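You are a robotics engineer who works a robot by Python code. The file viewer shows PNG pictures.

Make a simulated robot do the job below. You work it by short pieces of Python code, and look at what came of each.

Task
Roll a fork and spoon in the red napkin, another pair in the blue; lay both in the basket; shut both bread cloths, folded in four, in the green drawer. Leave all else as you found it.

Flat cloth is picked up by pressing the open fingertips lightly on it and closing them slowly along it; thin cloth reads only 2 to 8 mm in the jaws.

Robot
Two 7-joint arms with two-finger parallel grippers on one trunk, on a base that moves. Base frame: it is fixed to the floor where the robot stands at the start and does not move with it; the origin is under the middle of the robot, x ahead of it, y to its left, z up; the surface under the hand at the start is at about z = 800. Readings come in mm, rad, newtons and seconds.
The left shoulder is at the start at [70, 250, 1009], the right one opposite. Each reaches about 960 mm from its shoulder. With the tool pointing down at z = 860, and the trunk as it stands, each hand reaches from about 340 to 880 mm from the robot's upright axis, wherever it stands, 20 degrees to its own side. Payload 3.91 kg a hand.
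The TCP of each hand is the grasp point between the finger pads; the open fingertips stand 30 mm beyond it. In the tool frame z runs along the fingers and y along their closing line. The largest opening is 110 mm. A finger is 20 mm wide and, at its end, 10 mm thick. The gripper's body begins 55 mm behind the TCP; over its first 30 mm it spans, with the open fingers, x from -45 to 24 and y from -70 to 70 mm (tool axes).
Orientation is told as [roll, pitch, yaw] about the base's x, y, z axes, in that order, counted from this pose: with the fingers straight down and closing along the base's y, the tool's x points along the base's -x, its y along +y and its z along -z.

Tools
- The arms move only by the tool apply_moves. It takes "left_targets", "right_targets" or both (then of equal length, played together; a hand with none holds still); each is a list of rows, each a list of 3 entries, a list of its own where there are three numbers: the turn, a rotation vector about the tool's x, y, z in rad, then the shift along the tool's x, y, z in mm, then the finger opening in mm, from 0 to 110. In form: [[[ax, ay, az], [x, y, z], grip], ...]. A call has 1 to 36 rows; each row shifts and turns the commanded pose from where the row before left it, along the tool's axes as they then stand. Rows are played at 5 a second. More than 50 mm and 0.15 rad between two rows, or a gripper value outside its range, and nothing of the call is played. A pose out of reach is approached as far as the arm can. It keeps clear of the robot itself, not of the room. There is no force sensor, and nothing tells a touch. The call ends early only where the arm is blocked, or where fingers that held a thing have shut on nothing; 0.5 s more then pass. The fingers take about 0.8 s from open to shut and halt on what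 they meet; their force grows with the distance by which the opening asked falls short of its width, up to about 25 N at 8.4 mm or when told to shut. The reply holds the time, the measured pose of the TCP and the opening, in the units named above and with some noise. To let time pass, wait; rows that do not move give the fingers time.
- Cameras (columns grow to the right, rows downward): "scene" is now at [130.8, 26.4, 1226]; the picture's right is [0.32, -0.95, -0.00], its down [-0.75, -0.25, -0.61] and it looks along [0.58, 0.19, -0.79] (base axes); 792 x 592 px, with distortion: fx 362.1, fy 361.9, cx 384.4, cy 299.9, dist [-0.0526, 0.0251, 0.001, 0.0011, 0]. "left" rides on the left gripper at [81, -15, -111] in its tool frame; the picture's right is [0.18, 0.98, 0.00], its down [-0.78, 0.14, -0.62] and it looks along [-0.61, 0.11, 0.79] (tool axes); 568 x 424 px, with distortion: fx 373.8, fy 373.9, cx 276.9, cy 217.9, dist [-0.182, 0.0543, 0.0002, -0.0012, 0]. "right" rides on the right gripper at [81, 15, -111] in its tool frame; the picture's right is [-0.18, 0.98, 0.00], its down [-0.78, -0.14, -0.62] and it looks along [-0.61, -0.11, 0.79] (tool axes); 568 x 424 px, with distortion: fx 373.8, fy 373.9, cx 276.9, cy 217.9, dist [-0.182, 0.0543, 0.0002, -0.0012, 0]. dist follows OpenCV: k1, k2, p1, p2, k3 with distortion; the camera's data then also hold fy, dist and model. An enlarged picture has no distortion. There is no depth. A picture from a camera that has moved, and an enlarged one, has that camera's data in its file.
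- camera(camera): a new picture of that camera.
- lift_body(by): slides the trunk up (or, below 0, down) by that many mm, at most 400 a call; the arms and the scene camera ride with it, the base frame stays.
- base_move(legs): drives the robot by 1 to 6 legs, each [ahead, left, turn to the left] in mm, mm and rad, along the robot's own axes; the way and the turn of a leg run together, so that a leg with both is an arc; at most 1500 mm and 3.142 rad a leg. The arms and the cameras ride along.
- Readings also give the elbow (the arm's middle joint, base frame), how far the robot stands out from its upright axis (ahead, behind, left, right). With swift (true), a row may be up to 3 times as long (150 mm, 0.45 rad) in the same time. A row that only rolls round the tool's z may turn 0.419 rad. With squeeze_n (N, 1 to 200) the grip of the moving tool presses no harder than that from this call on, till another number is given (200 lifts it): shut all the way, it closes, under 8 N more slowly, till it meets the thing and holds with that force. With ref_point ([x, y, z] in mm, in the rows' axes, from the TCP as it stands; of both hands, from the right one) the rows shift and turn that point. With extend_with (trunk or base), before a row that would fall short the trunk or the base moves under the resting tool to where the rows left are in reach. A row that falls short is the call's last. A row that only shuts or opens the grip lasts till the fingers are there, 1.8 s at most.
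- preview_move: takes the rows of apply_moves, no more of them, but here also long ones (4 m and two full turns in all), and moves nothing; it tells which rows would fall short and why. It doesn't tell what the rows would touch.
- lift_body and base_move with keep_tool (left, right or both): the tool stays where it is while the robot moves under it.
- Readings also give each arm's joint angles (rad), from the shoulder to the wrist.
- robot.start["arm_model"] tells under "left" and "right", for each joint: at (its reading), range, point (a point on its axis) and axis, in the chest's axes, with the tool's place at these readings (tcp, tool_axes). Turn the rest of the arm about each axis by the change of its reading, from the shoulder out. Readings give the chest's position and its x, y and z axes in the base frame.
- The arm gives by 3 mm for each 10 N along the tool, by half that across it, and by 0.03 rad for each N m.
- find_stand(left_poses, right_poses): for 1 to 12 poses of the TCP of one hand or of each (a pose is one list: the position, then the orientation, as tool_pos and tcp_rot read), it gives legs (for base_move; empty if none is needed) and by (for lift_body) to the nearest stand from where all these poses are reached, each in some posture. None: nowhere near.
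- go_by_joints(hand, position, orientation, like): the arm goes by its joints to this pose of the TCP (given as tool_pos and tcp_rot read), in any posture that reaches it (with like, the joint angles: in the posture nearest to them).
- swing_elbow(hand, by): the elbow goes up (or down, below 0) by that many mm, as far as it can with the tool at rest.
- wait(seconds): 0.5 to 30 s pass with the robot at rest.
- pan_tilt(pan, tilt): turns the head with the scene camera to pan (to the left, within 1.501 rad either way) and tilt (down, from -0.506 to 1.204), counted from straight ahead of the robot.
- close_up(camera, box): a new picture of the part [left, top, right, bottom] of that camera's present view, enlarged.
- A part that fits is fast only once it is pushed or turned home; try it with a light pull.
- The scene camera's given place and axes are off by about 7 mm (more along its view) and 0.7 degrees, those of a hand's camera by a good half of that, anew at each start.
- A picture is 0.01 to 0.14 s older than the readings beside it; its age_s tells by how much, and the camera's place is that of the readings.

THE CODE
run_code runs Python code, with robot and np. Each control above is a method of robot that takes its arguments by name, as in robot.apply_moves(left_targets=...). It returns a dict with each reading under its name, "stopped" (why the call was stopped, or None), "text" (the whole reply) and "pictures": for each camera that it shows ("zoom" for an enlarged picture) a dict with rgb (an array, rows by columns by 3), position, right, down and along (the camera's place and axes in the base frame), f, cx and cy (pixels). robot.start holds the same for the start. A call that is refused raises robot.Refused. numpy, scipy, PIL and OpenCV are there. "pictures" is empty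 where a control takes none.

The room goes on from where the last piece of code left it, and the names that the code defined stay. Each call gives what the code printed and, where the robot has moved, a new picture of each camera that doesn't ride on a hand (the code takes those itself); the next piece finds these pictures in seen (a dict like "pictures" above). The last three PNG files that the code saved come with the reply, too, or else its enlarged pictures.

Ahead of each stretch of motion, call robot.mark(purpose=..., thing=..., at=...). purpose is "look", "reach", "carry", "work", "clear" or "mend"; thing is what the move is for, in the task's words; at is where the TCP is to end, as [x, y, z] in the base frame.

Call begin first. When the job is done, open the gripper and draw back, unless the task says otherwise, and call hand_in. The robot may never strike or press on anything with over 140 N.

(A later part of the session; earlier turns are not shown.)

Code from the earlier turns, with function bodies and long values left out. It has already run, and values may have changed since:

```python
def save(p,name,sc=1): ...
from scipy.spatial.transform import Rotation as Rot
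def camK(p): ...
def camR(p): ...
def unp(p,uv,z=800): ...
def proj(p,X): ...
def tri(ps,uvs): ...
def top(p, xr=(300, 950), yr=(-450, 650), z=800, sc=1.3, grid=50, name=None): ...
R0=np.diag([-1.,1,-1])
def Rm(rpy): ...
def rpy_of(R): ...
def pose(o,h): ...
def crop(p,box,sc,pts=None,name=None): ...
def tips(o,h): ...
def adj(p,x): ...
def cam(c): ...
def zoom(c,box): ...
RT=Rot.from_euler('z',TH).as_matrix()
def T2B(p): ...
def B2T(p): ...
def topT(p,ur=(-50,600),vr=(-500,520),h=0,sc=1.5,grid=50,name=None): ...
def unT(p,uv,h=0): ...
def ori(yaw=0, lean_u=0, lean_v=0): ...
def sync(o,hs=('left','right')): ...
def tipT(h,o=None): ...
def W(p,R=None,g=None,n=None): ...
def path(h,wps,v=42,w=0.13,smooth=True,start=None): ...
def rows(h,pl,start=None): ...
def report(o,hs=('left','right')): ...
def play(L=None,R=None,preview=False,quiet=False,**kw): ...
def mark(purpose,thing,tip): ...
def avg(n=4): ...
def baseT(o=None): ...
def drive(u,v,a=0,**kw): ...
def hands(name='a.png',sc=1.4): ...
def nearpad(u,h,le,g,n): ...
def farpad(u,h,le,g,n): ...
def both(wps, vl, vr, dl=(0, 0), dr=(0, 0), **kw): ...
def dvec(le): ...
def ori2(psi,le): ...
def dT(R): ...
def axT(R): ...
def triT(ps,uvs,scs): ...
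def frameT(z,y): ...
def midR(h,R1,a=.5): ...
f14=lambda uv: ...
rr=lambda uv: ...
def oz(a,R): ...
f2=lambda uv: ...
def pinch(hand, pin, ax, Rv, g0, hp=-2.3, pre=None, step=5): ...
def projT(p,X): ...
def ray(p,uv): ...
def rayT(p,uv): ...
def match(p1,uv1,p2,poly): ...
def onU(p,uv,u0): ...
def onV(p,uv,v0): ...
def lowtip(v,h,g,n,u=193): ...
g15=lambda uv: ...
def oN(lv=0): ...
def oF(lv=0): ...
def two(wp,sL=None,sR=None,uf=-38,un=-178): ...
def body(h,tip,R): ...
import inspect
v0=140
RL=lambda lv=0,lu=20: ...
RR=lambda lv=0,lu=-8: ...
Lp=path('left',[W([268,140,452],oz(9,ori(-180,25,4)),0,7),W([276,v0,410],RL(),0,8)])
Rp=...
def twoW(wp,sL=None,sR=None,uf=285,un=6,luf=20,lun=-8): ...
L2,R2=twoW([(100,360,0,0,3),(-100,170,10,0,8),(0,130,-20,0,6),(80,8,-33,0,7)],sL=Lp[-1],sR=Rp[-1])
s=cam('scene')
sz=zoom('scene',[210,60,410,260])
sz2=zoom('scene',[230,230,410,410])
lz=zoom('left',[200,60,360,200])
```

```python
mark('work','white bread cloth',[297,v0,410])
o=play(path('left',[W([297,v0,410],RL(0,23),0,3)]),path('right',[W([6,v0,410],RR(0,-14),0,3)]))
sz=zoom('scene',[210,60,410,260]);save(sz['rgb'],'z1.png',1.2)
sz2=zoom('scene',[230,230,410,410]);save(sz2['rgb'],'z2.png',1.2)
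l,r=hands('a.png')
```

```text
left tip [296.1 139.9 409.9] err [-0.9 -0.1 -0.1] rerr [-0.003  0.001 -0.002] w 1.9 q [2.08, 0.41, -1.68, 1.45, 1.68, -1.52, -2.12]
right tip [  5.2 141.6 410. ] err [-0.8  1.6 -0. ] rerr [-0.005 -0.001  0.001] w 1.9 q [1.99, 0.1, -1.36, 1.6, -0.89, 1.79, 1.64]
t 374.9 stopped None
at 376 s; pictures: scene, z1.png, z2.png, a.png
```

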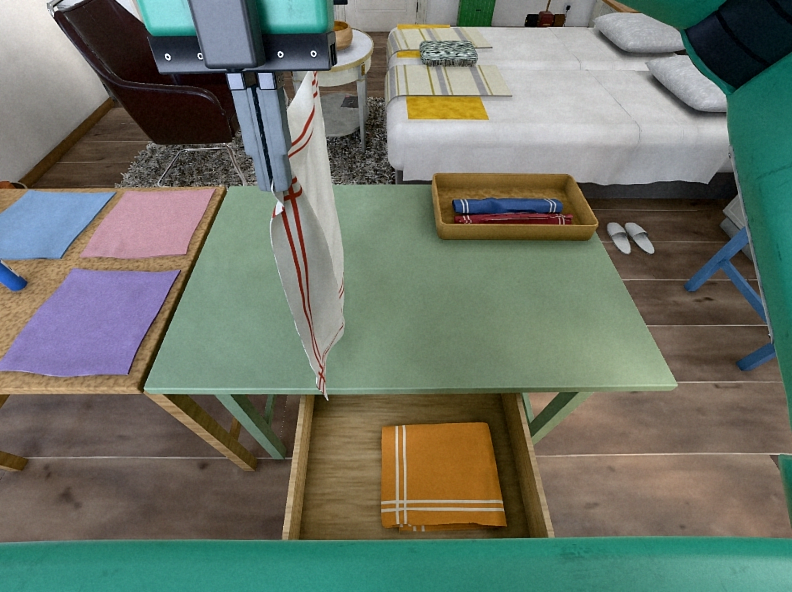

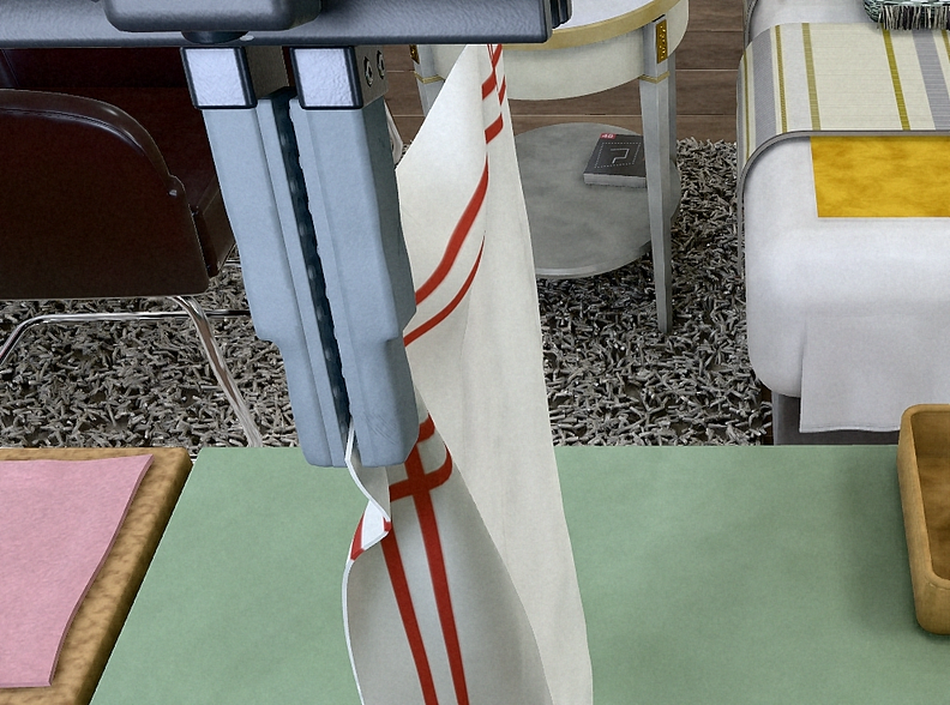

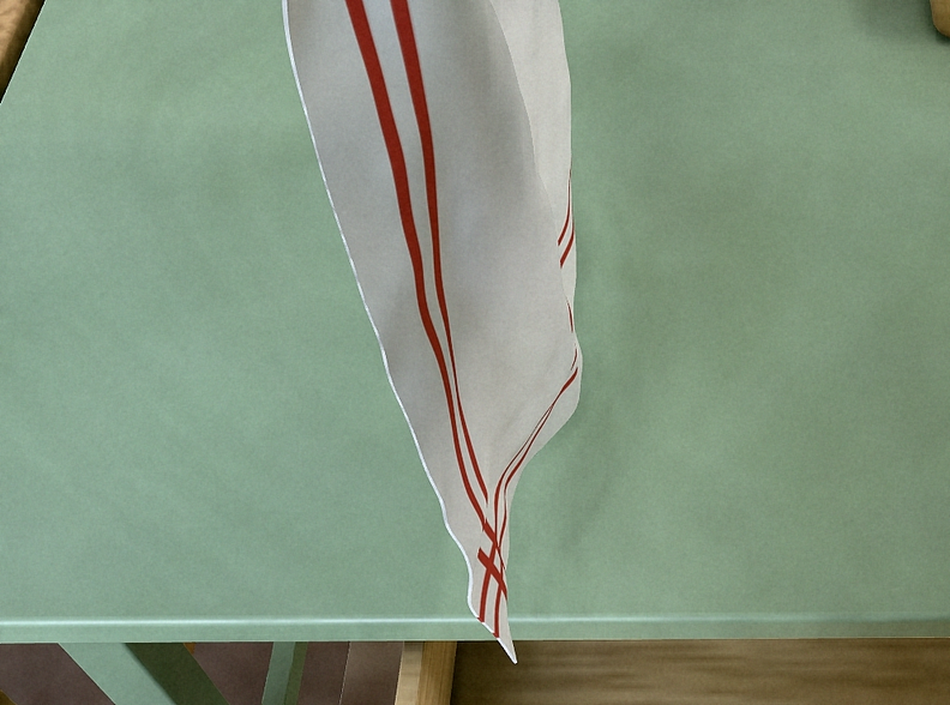

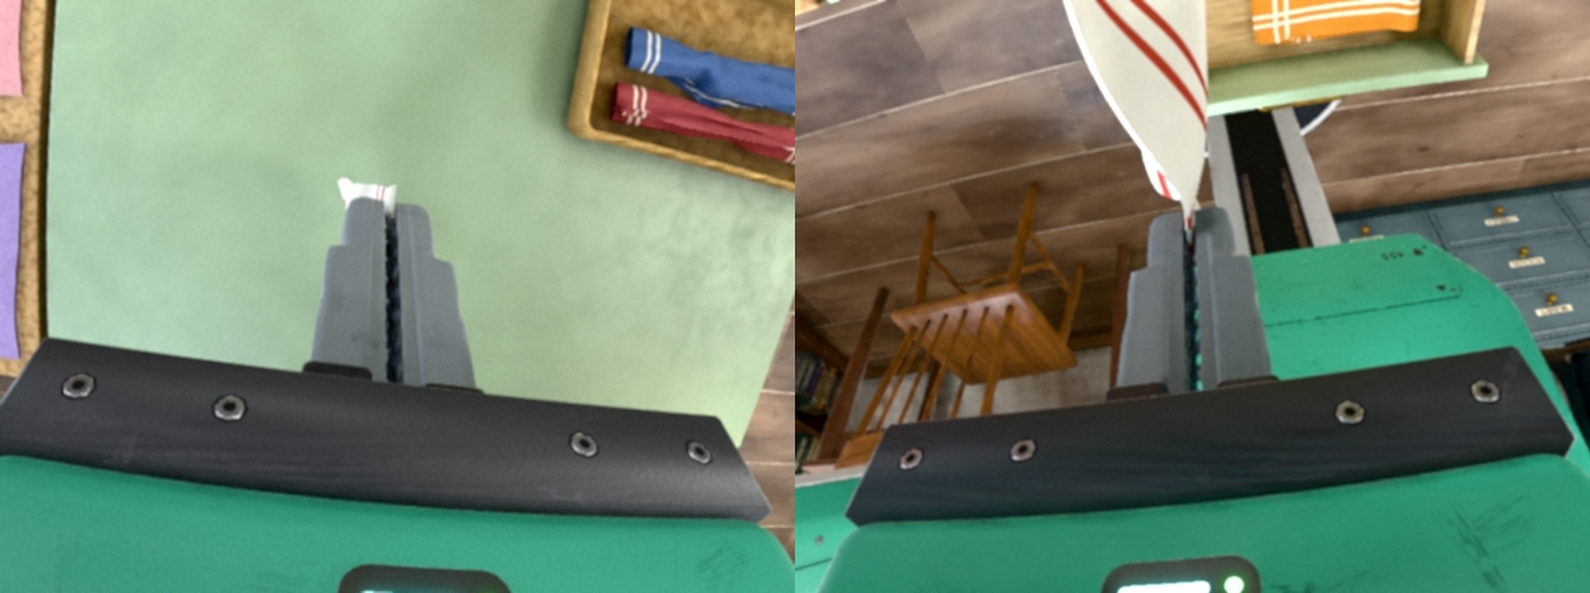

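```python
UF,UN=307,6
wp=[(128,395,0,0,2),(95,368,4,0,3),(45,340,8,0,3),(-30,265,8,0,5),(-105,170,4,0,6)]
L2,R2=twoW(wp,uf=UF,un=UN,luf=23,lun=-14)
play(L2,R2,preview=True)
print(body('left',[UF,-105,170],RL(4,23)))
```

```text
19 rows {'left': (np.float64(21.9), np.float64(0.023)), 'right': (np.float64(21.9), np.float64(0.023))} every row is in reach
{'lens': [326.0, -100.0, 332.0], 'rail+24+70': [298.0, -181.0, 253.0], 'rail+24-70': [294.0, -41.0, 262.0], 'rail-24+70': [254.0, -181.0, 234.0], 'rail-24-70': [250.0, -41.0, 243.0], 'box': [230.0, -111.0, 229.0]}
at 376 s; pictures: scene
```

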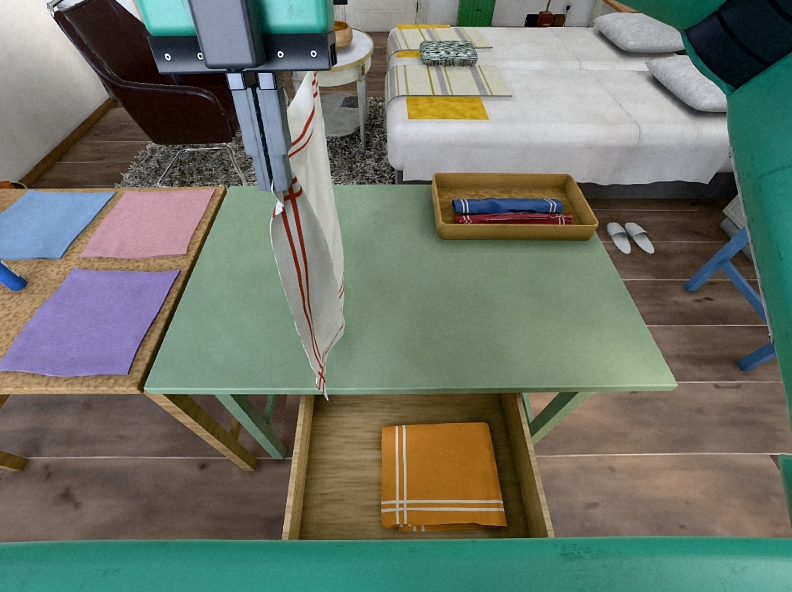

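```python
mark('work','white bread cloth',[UN,-105,170])
o=play(L2,R2)
s=cam('scene');save(s['rgb'],'s.png',1.5)
l,r=hands('a.png')
```

```text
left tip [ 305.8 -105.7  170.8] err [-1.2 -0.7  0.8] rerr [-0.001 -0.004 -0.001] w 1.9 q [1.75, -0.18, -1.85, 1.07, 1.47, -1.32, -1.84]
right tip [   5.4 -104.9  170.2] err [-0.6  0.1  0.2] rerr [ 0.002  0.002 -0.004] w 1.9 q [1.58, 0.83, -1.53, 2.2, -1.29, 1.58, 1.39]
t 381.2 stopped None
at 381 s; pictures: scene, s.png, a.png
```

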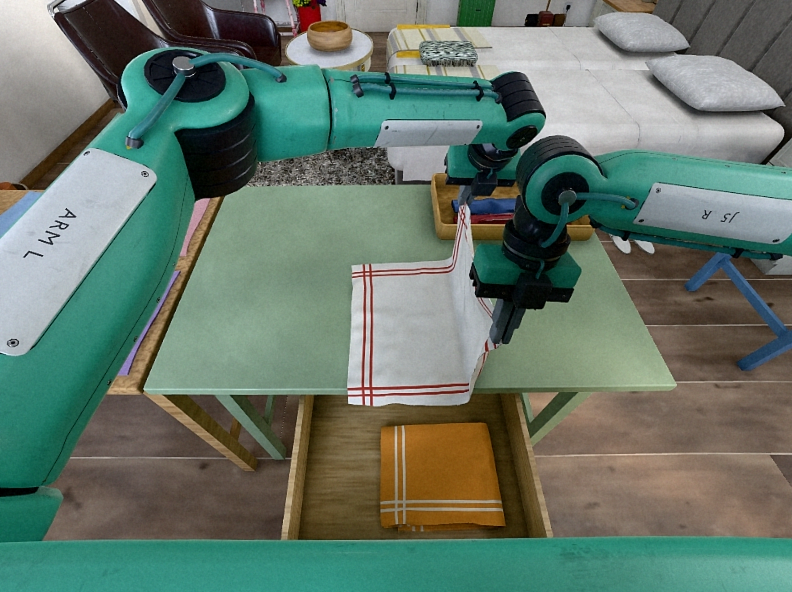

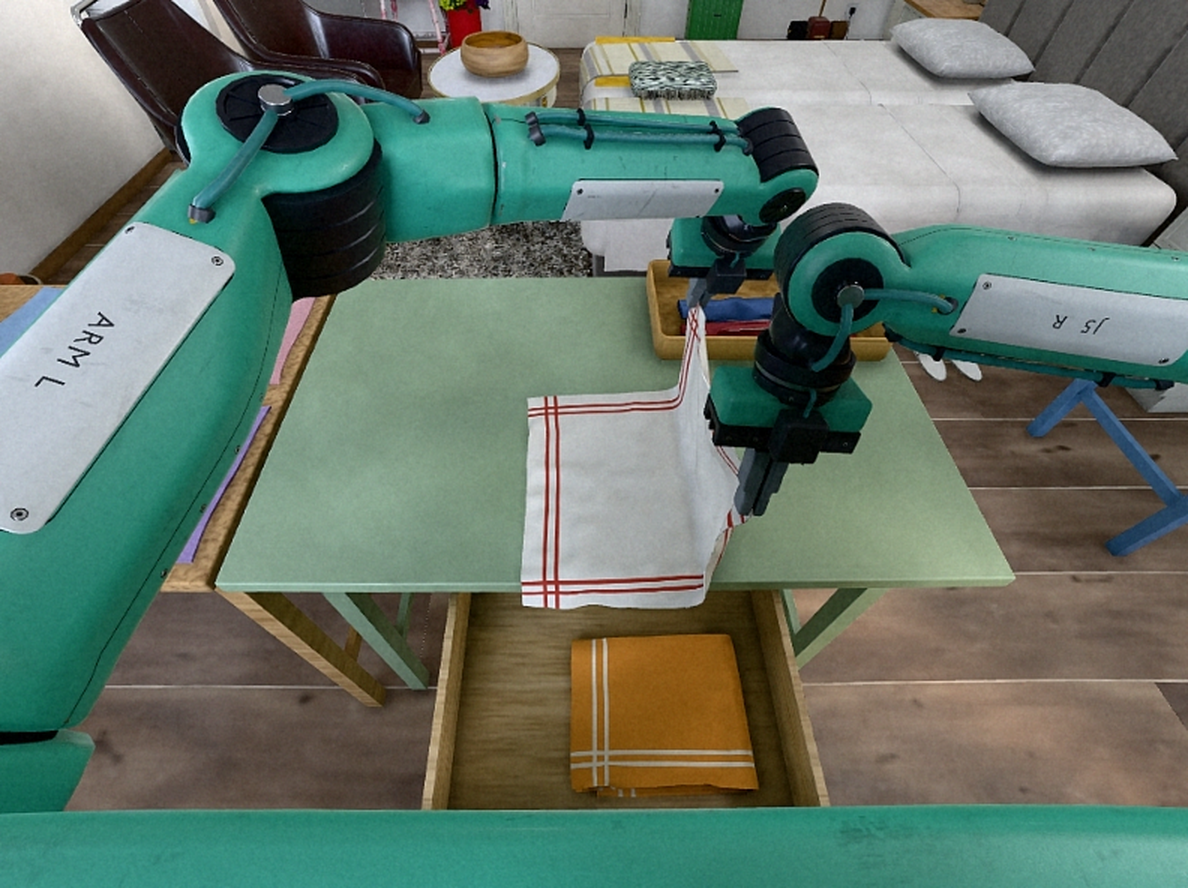

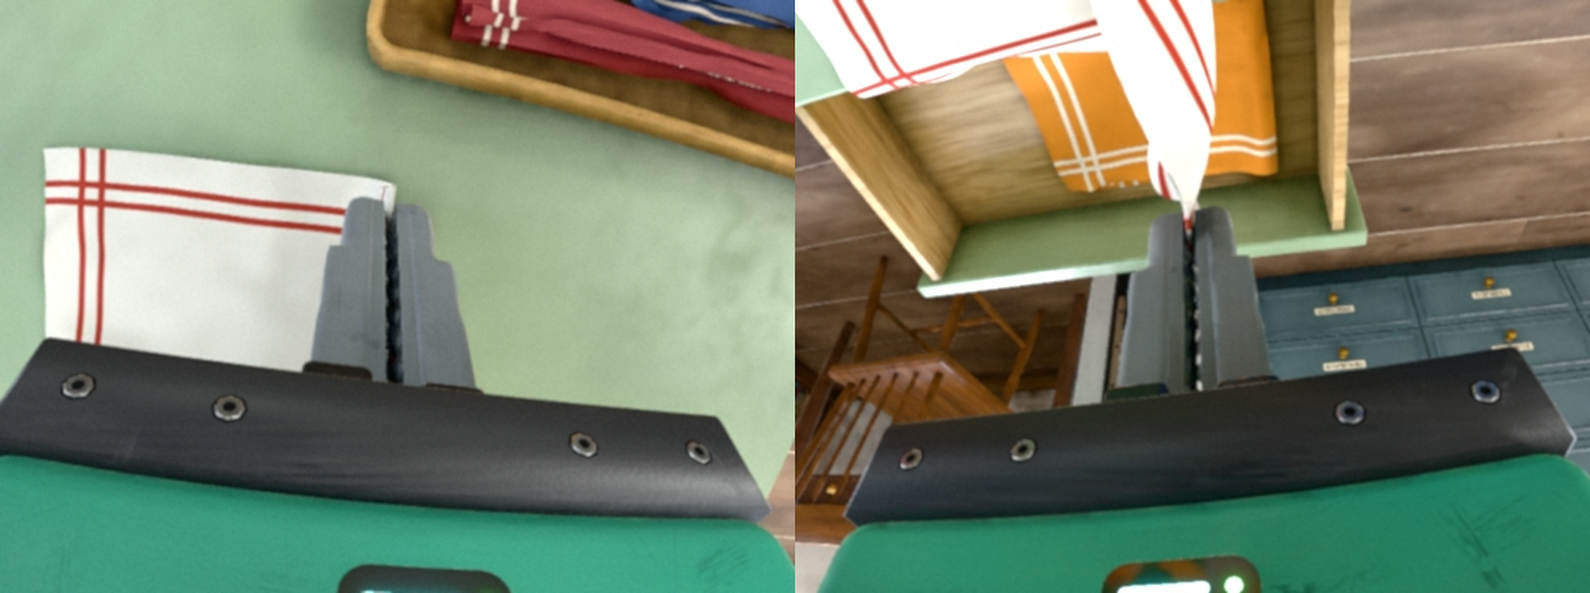

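```python
sz=zoom('scene',[330,190,530,420]);save(sz['rgb'],'z1.png',2)
print('far corner L', unT(l,f14((45,148)),2), 'far edge', unT(l,f14((340,174)),2))
print('far corner S', unT(s,g15((528,398)),2), unT(s,g15((672,389)),2),'near',unT(s,g15((522,605)),-8),unT(s,g15((522,580)),2),unT(s,g15((700,604)),-8))
print('tri far',triT([l,s],[(45,148),(528,398)],[1.4,1.5]))
print('tri near cross',triT([r,s],[(903-795,79),(557,582)],[1.4,1.5]))
rz=zoom('right',[0,0,220,110]);save(rz['rgb'],'z2.png',2)
```

```text
far corner L [302.8158616 115.7005491   2.       ] far edge [316.46361388 -77.21759981   2.        ]
far corner S [299.97423297 119.02612699   2.        ] [318.33256069 -97.17107303   2.        ] near [-16.41815867 109.43590016  -8.        ] [  9.77688619 110.16203207   2.        ] [-15.6903577  -94.45012823  -8.        ]
tri far (array([302.9, 118.9,  -1.7]), array([0.7, 0.7]))
tri near cross (array([ 8.4, 71.7,  4.4]), array([3., 3.]))
at 381 s; pictures: z1.png, z2.png
```

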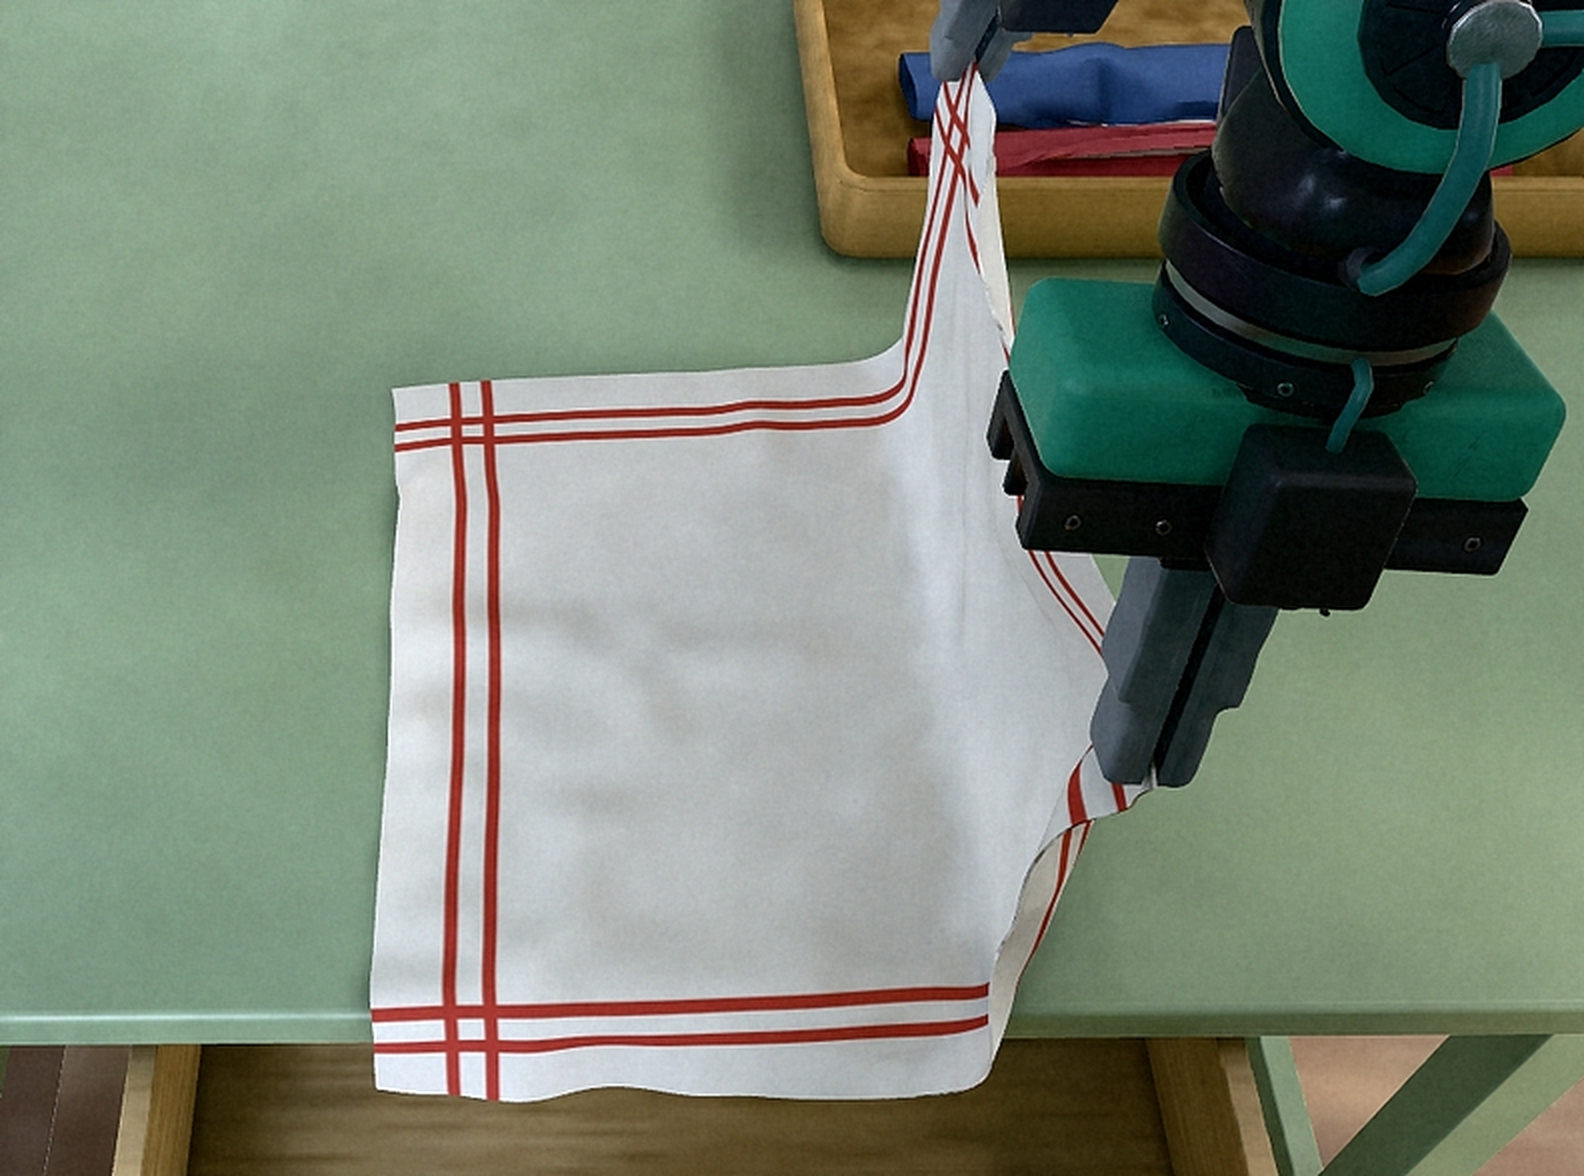

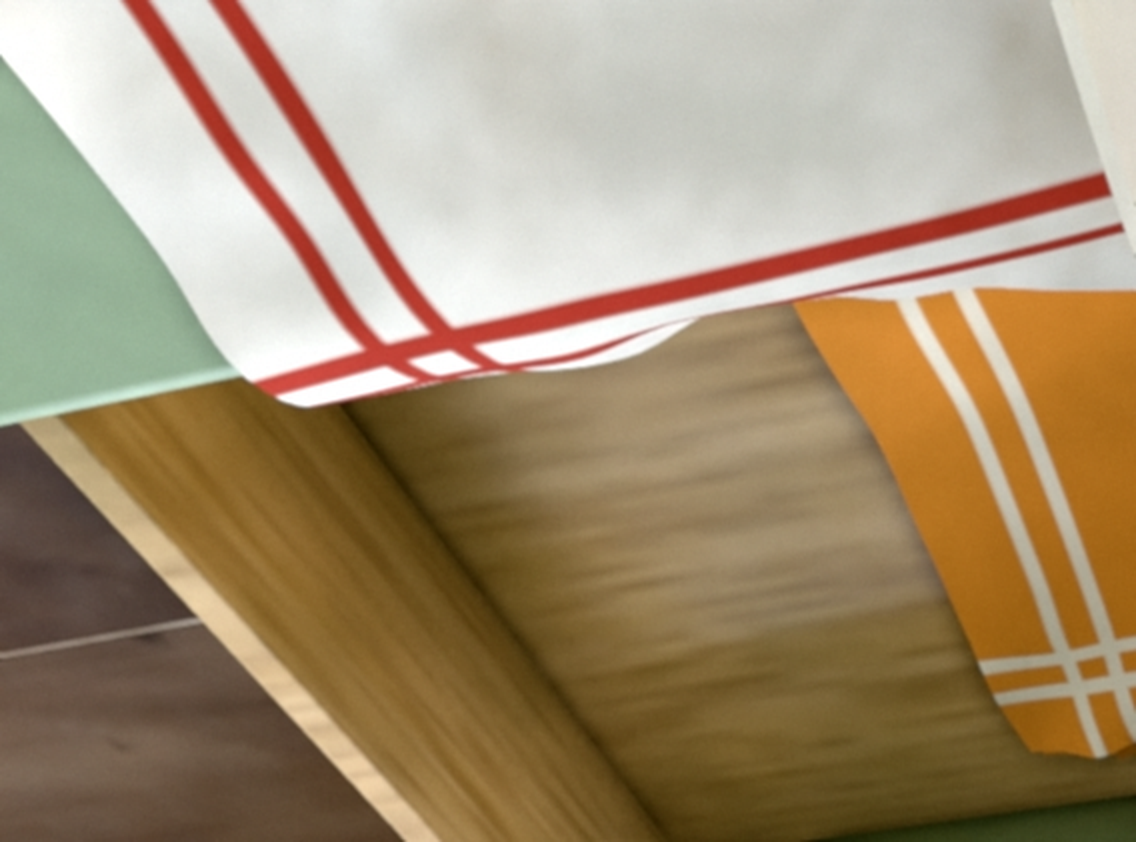

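```python
def oxy(lu,lv,yaw=-180,az=0): return oz(az,RT@Rot.from_euler('x',lv,degrees=True).as_matrix()@Rot.from_euler('y',-lu,degrees=True).as_matrix()@Rot.from_euler('z',yaw,degrees=True).as_matrix()@R0)
arc=[(-70,171,-4,.1,2),(-15,157,-14,.35,3),(37,123,-24,.6,3),(74,76,-31,.82,3),(91,36,-34,.95,3),(97,14,-34,1,3)]
L3=path('left',[W([307+(285-307)*k,v,h],oxy(23,lv,az=2*k),0,n) for v,h,lv,k,n in arc])
R3=path('right',[W([6+(-7-6)*k,v-4*k,h-2*k],oxy(-14,lv,az=2*k),0,n) for v,h,lv,k,n in arc])
play(L3,R3,preview=True)
print(body('left',[285,97,14],oxy(23,-34,az=2)));print(body('right',[-7,93,12],oxy(-14,-34,az=2)))
```

```text
17 rows {'left': (np.float64(23.1), np.float64(0.068)), 'right': (np.float64(23.0), np.float64(0.07))} every row is in reach
{'lens': [301.0, 200.0, 139.0], 'rail+24+70': [274.0, 88.0, 126.0], 'rail+24-70': [270.0, 204.0, 47.0], 'rail-24+70': [230.0, 76.0, 110.0], 'rail-24-70': [226.0, 192.0, 32.0], 'box': [206.0, 128.0, 63.0]}
{'lens': [104.0, 150.0, 118.0], 'rail+24+70': [37.0, 79.0, 115.0], 'rail+24-70': [33.0, 195.0, 36.0], 'rail-24+70': [-9.0, 84.0, 124.0], 'rail-24-70': [-13.0, 200.0, 46.0], 'box': [-35.0, 145.0, 90.0]}
at 381 s; pictures: scene
```

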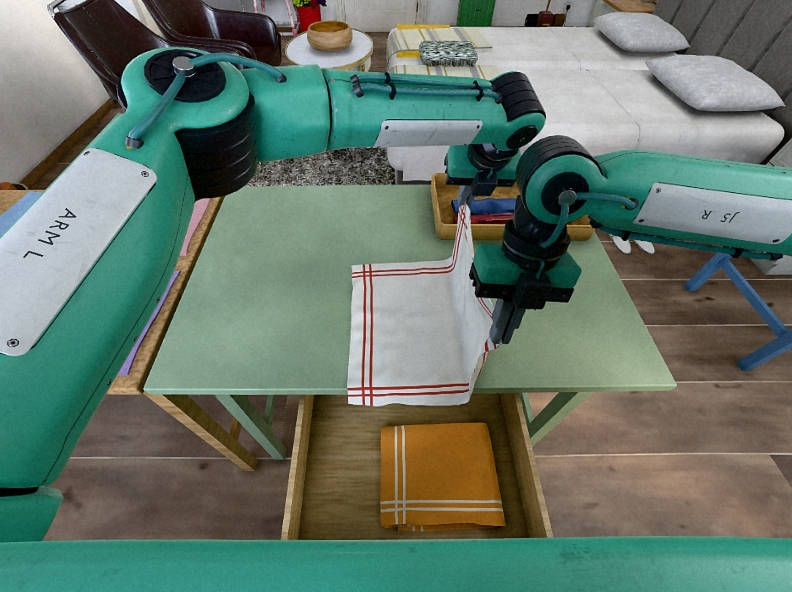

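```python
mark('work','white bread cloth',[-7,93,12])
o=play(L3,R3)
s=cam('scene');save(s['rgb'],'s.png',1.5)
l,r=hands('a.png')
```

```text
left tip [284.1  97.3  14.9] err [-0.9  0.3  0.9] rerr [ 0.001  0.003 -0.006] w 1.9 q [1.43, 0.59, -1.84, 1.65, 1.14, -0.56, -1.7]
right tip [-8.3 92.8 12.3] err [-1.3 -0.2  0.3] rerr [ 0.002 -0.006 -0.003] w 1.9 q [1.54, -0.14, -2.01, 1.58, -1.3, 1.69, 1.73]
t 386.0 stopped None
at 386 s; pictures: scene, s.png, a.png
```

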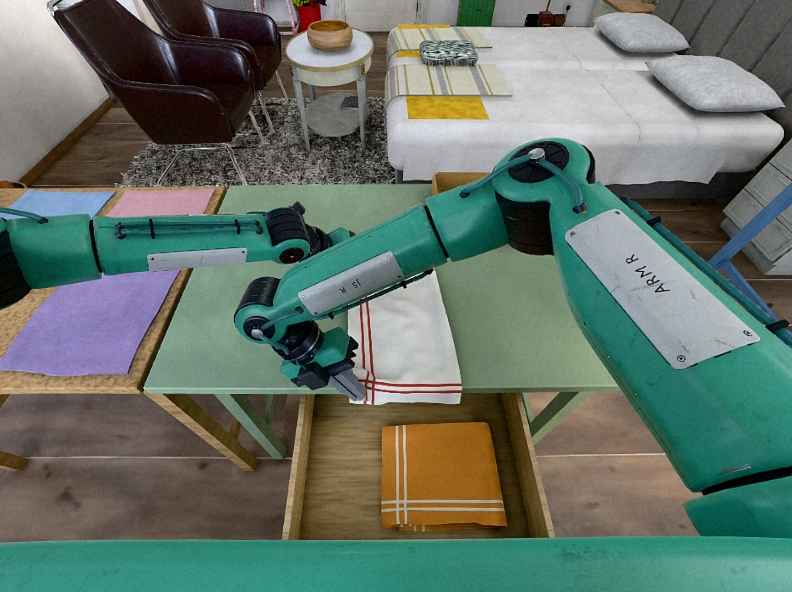

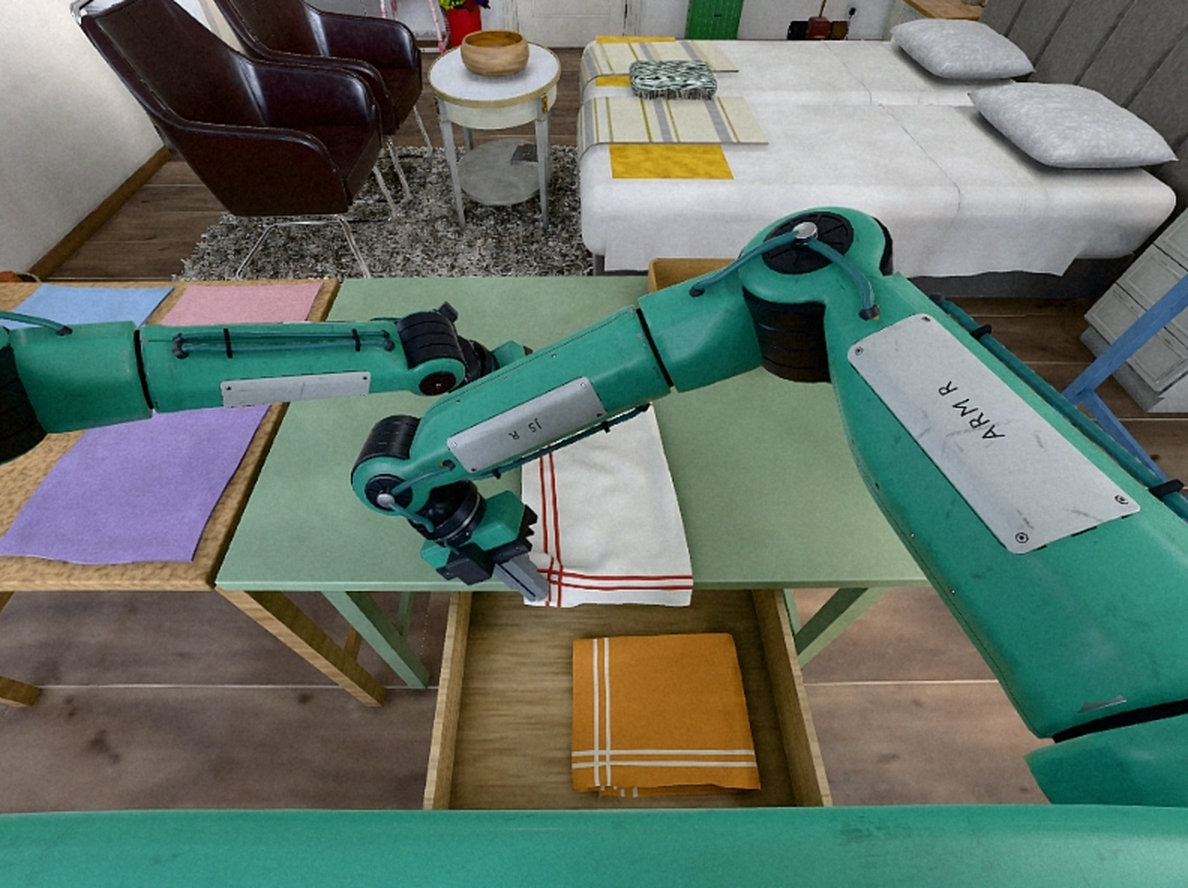

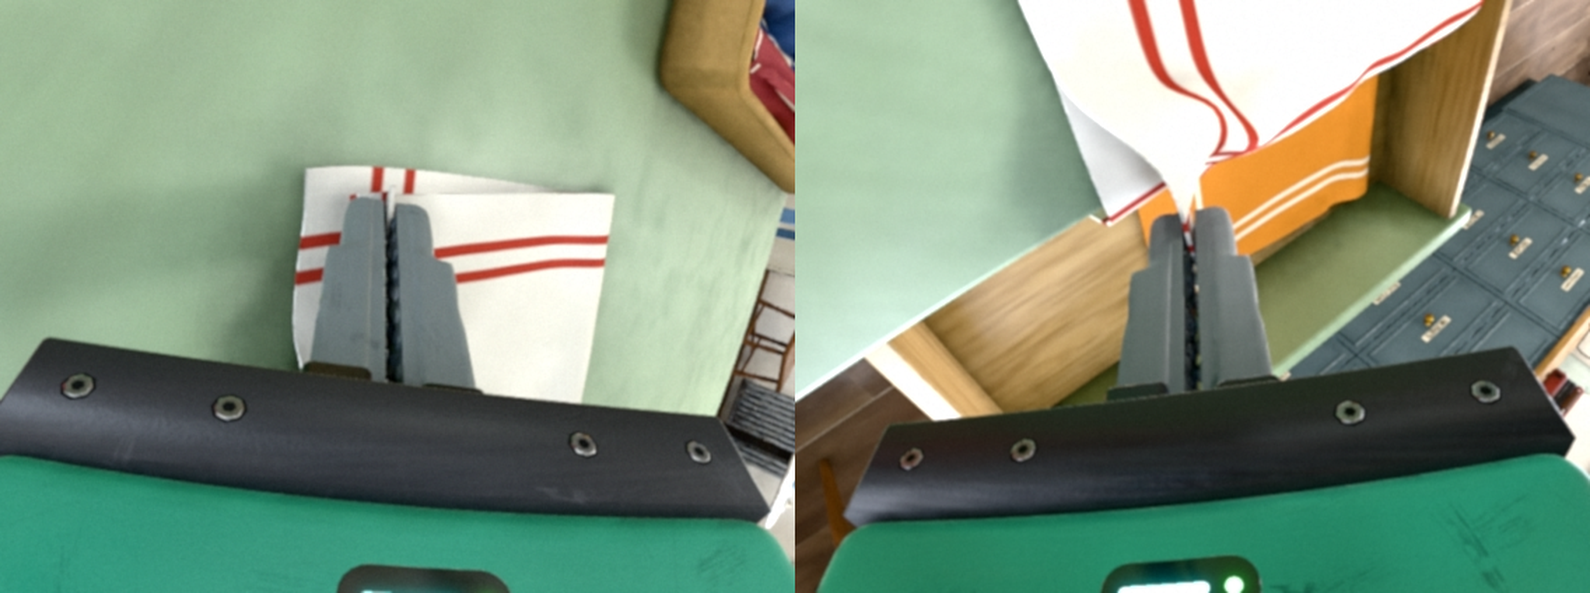

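```python
lz=zoom('left',[190,90,350,210]);save(lz['rgb'],'lz.png',1.8)
sz=zoom('scene',[330,330,470,420]);save(sz['rgb'],'z1.png',1.5)
rz=zoom('right',[170,0,370,200]);save(rz['rgb'],'z2.png',1.6)
print(unT(l,f14((306,169)),2),unT(l,f14((613,195)),4),unT(l,f14((430,194)),4),unT(l,f14((430,171)),2))
```

```text
[297.81705334 118.94898549   2.        ] [314.59182066 -53.7050373    4.        ] [296.9427082   70.97385186   4.        ] [304.64208897  71.19981547   2.        ]
at 386 s; pictures: lz.png, z1.png, z2.png
```

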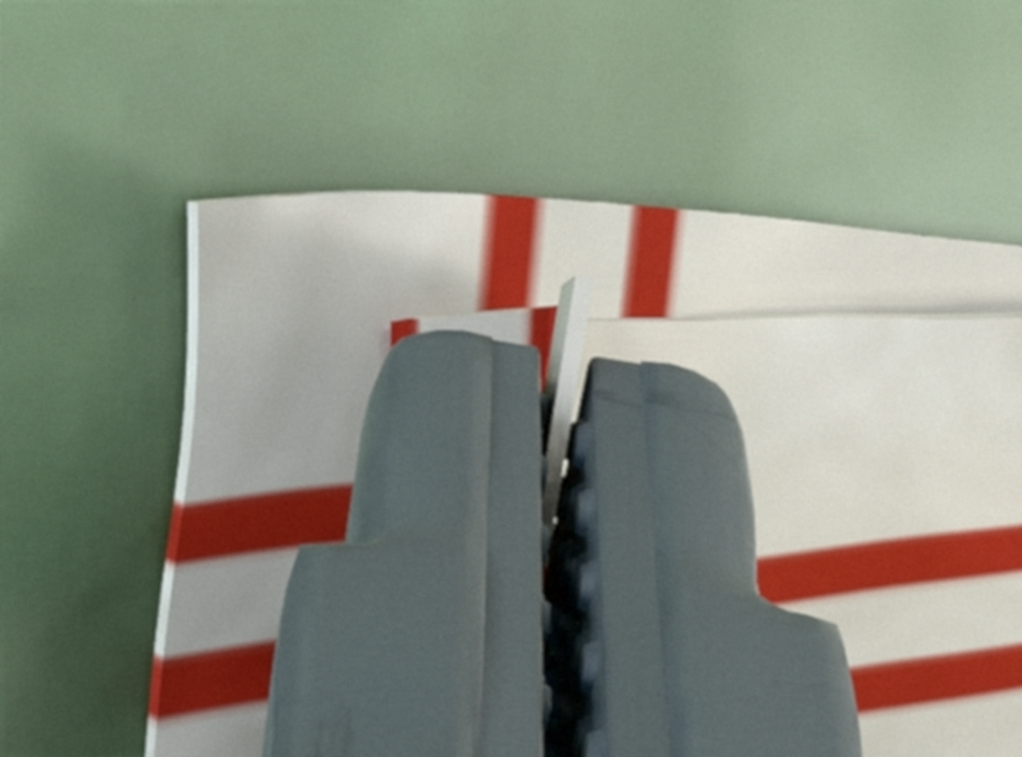

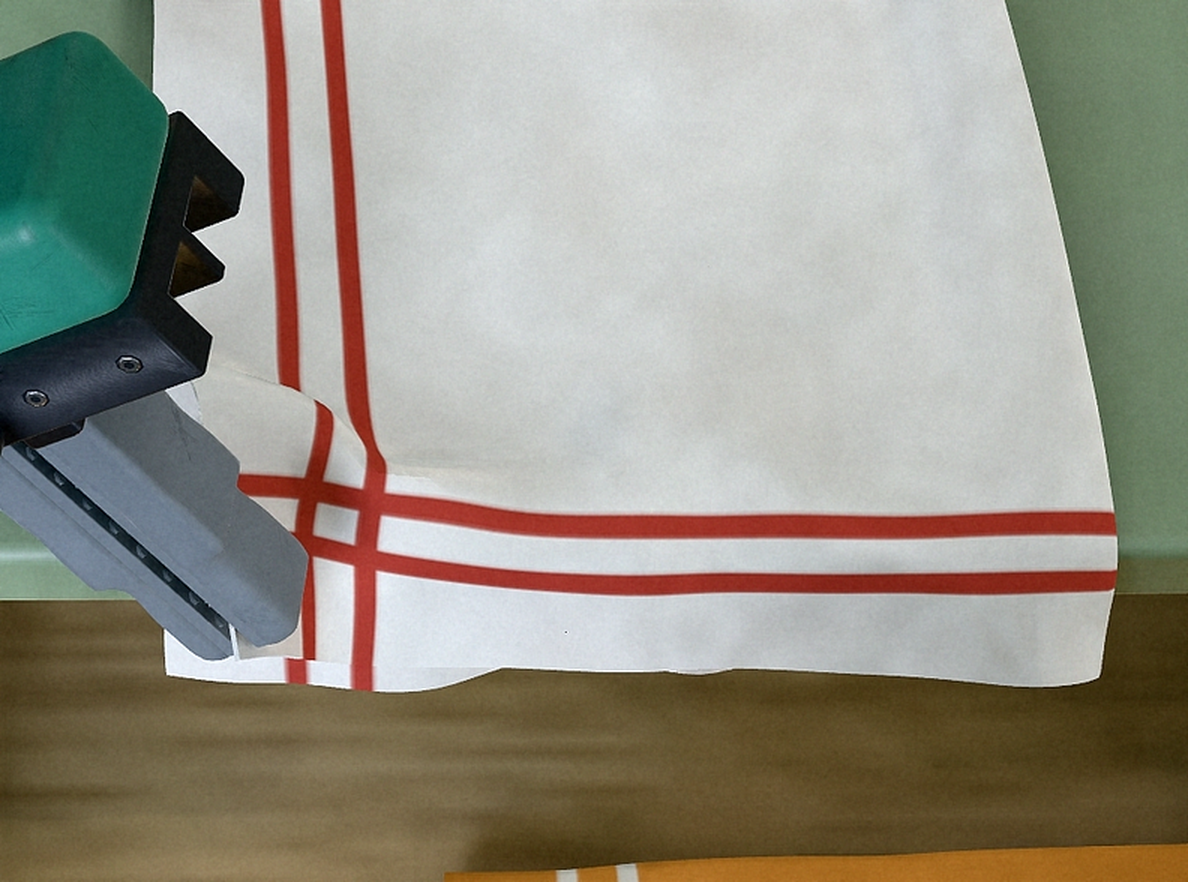

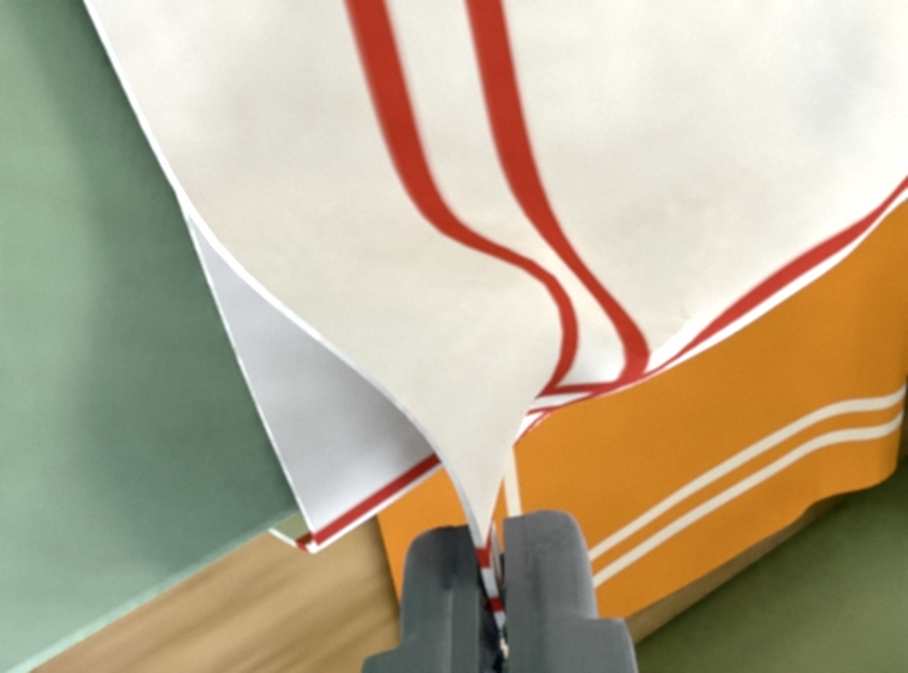

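```python
oL=oxy(23,-34,az=2);oR=oxy(-14,-34,az=2)
mark('work','white bread cloth',[291,118,14])
L4=path('left',[W([291,118,14],oL,0,3)]);R4=path('right',[W([-9,93,11],oR,0,3)])
o=play(L4,R4)
lz=zoom('left',[190,90,390,240]);save(lz['rgb'],'lz.png',1.5)
```

```text
left tip [290.1 117.9  14.6] err [-0.9 -0.1  0.6] rerr [ 0.001  0.003 -0.006] w 1.9 q [1.43, 0.62, -1.85, 1.64, 1.2, -0.54, -1.78]
right tip [-10.6  92.9  10.7] err [-1.6 -0.1 -0.3] rerr [ 0.002 -0.006 -0.003] w 1.9 q [1.54, -0.14, -2.01, 1.58, -1.3, 1.69, 1.74]
t 387.1 stopped None
at 387 s; pictures: scene, lz.png
```

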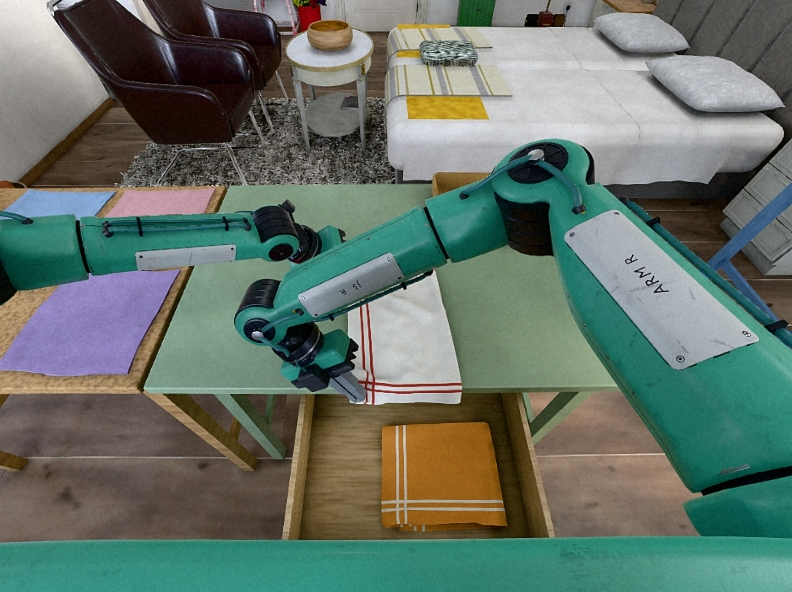

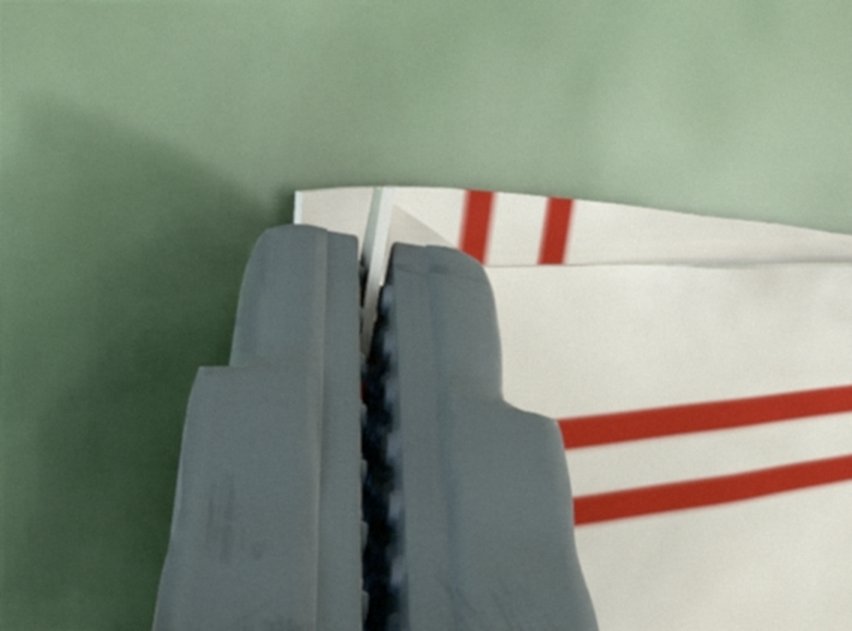

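```python
mark('clear','white bread cloth',[265,160,85])
L5=path('left',[W([291,124,20],oL,14,2),W([291,134,27],oL,30,2),W([285,150,50],oL,34,2),W([265,160,85],oxy(30,-25,yaw=-170),40,2)])
R5=path('right',[W([-9,99,17],oR,14,2),W([-9,109,24],oR,30,2),W([-9,122,48],oR,34,2),W([-5,110,90],oxy(-6,-22,yaw=-172),40,2)])
play(L5,R5,preview=True)
o=play(L5,R5)
s=cam('scene');save(s['rgb'],'s.png',1.5)
l,r=hands('a.png')
```

```text
8 rows {'left': (np.float64(23.8), np.float64(0.091)), 'right': (np.float64(27.8), np.float64(0.142))} every row is in reach
left tip [264.1 160.6  85.6] err [-0.9  0.6  0.6] rerr [-0.002 -0.001  0.001] w 39.7 q [1.55, 0.74, -1.83, 1.88, 1.0, -0.77, -1.45]
right tip [ -6.1 111.   90.2] err [-1.1  1.   0.2] rerr [-0.004 -0.005  0.002] w 40.3 q [1.67, -0.05, -1.85, 1.78, -1.34, 1.63, 1.66]
t 389.2 stopped None
at 389 s; pictures: scene, s.png, a.png
```

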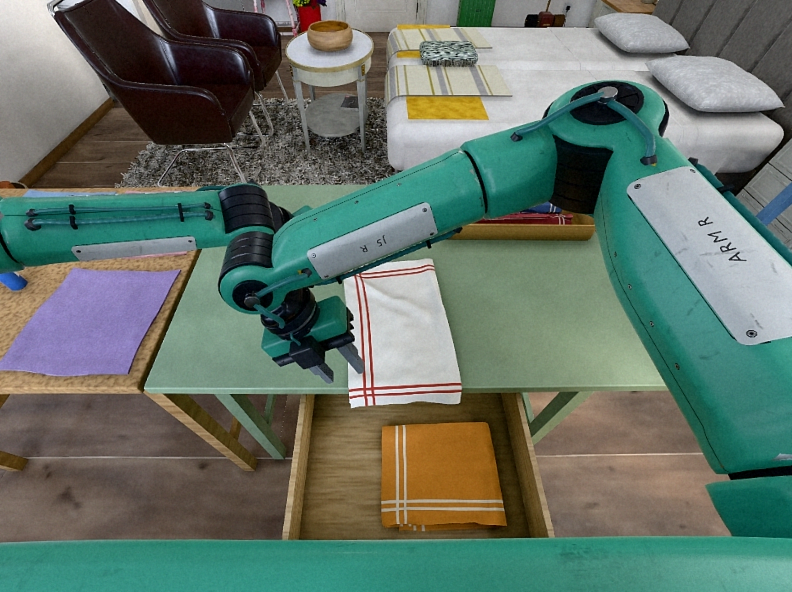

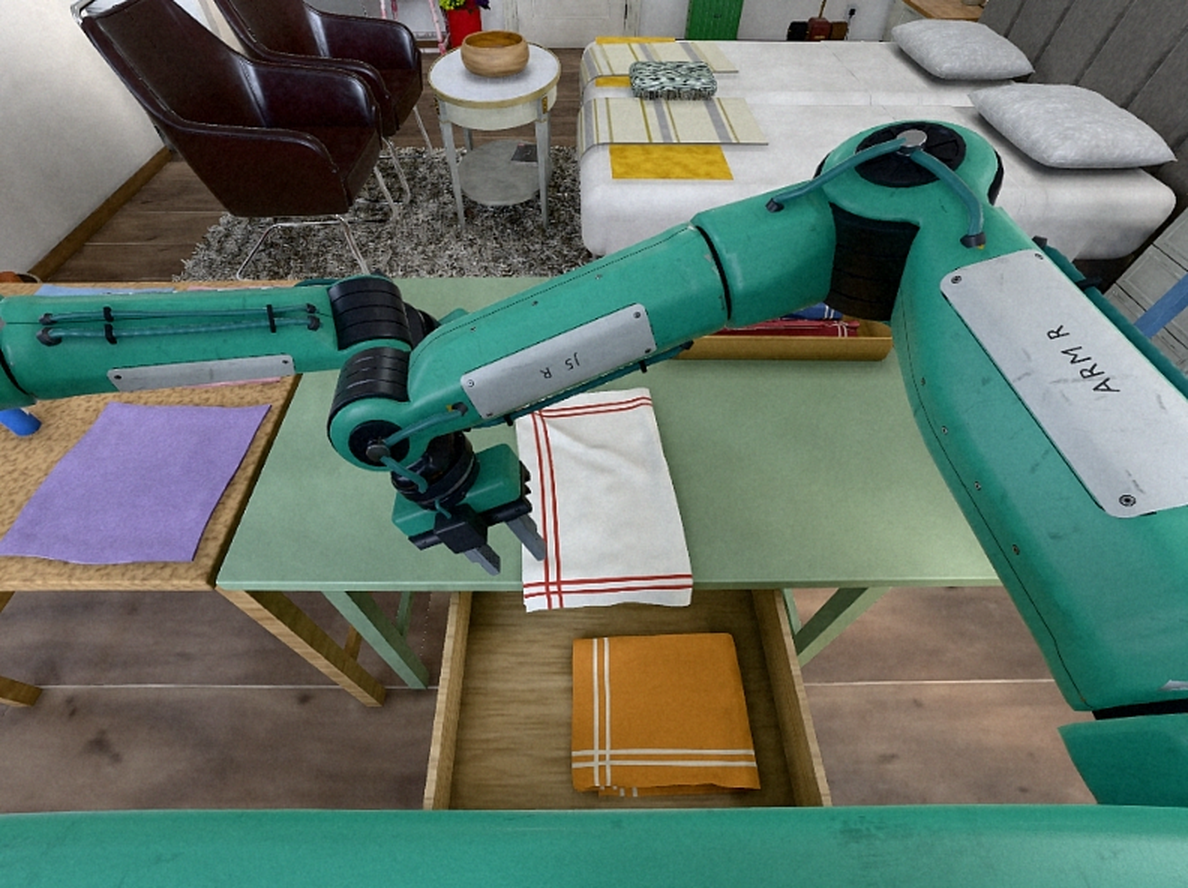

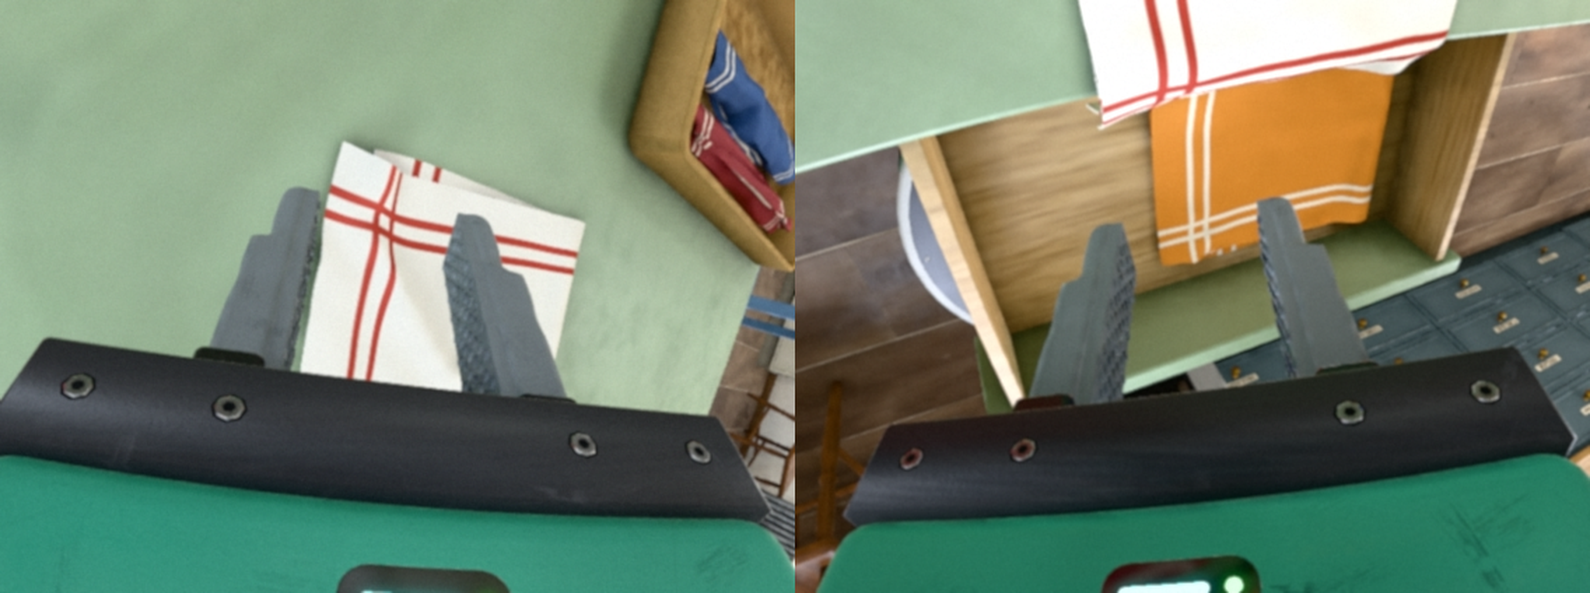

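```python
sA=zoom('scene',[335,360,475,420]);save(sA['rgb'],'z1.png',1.5)
rA=zoom('right',[190,0,490,110]);save(rA['rgb'],'z2.png',2)
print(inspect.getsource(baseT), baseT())
print(unT(l,f14((343,141)),6),unT(l,f14((375,150)),2),unT(l,f14((584,221)),5))
```

```text
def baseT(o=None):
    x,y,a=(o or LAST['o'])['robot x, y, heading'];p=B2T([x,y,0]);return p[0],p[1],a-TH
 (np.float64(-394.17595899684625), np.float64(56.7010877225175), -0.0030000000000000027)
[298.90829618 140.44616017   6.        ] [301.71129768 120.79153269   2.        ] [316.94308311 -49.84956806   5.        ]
at 389 s; pictures: z1.png, z2.png
```

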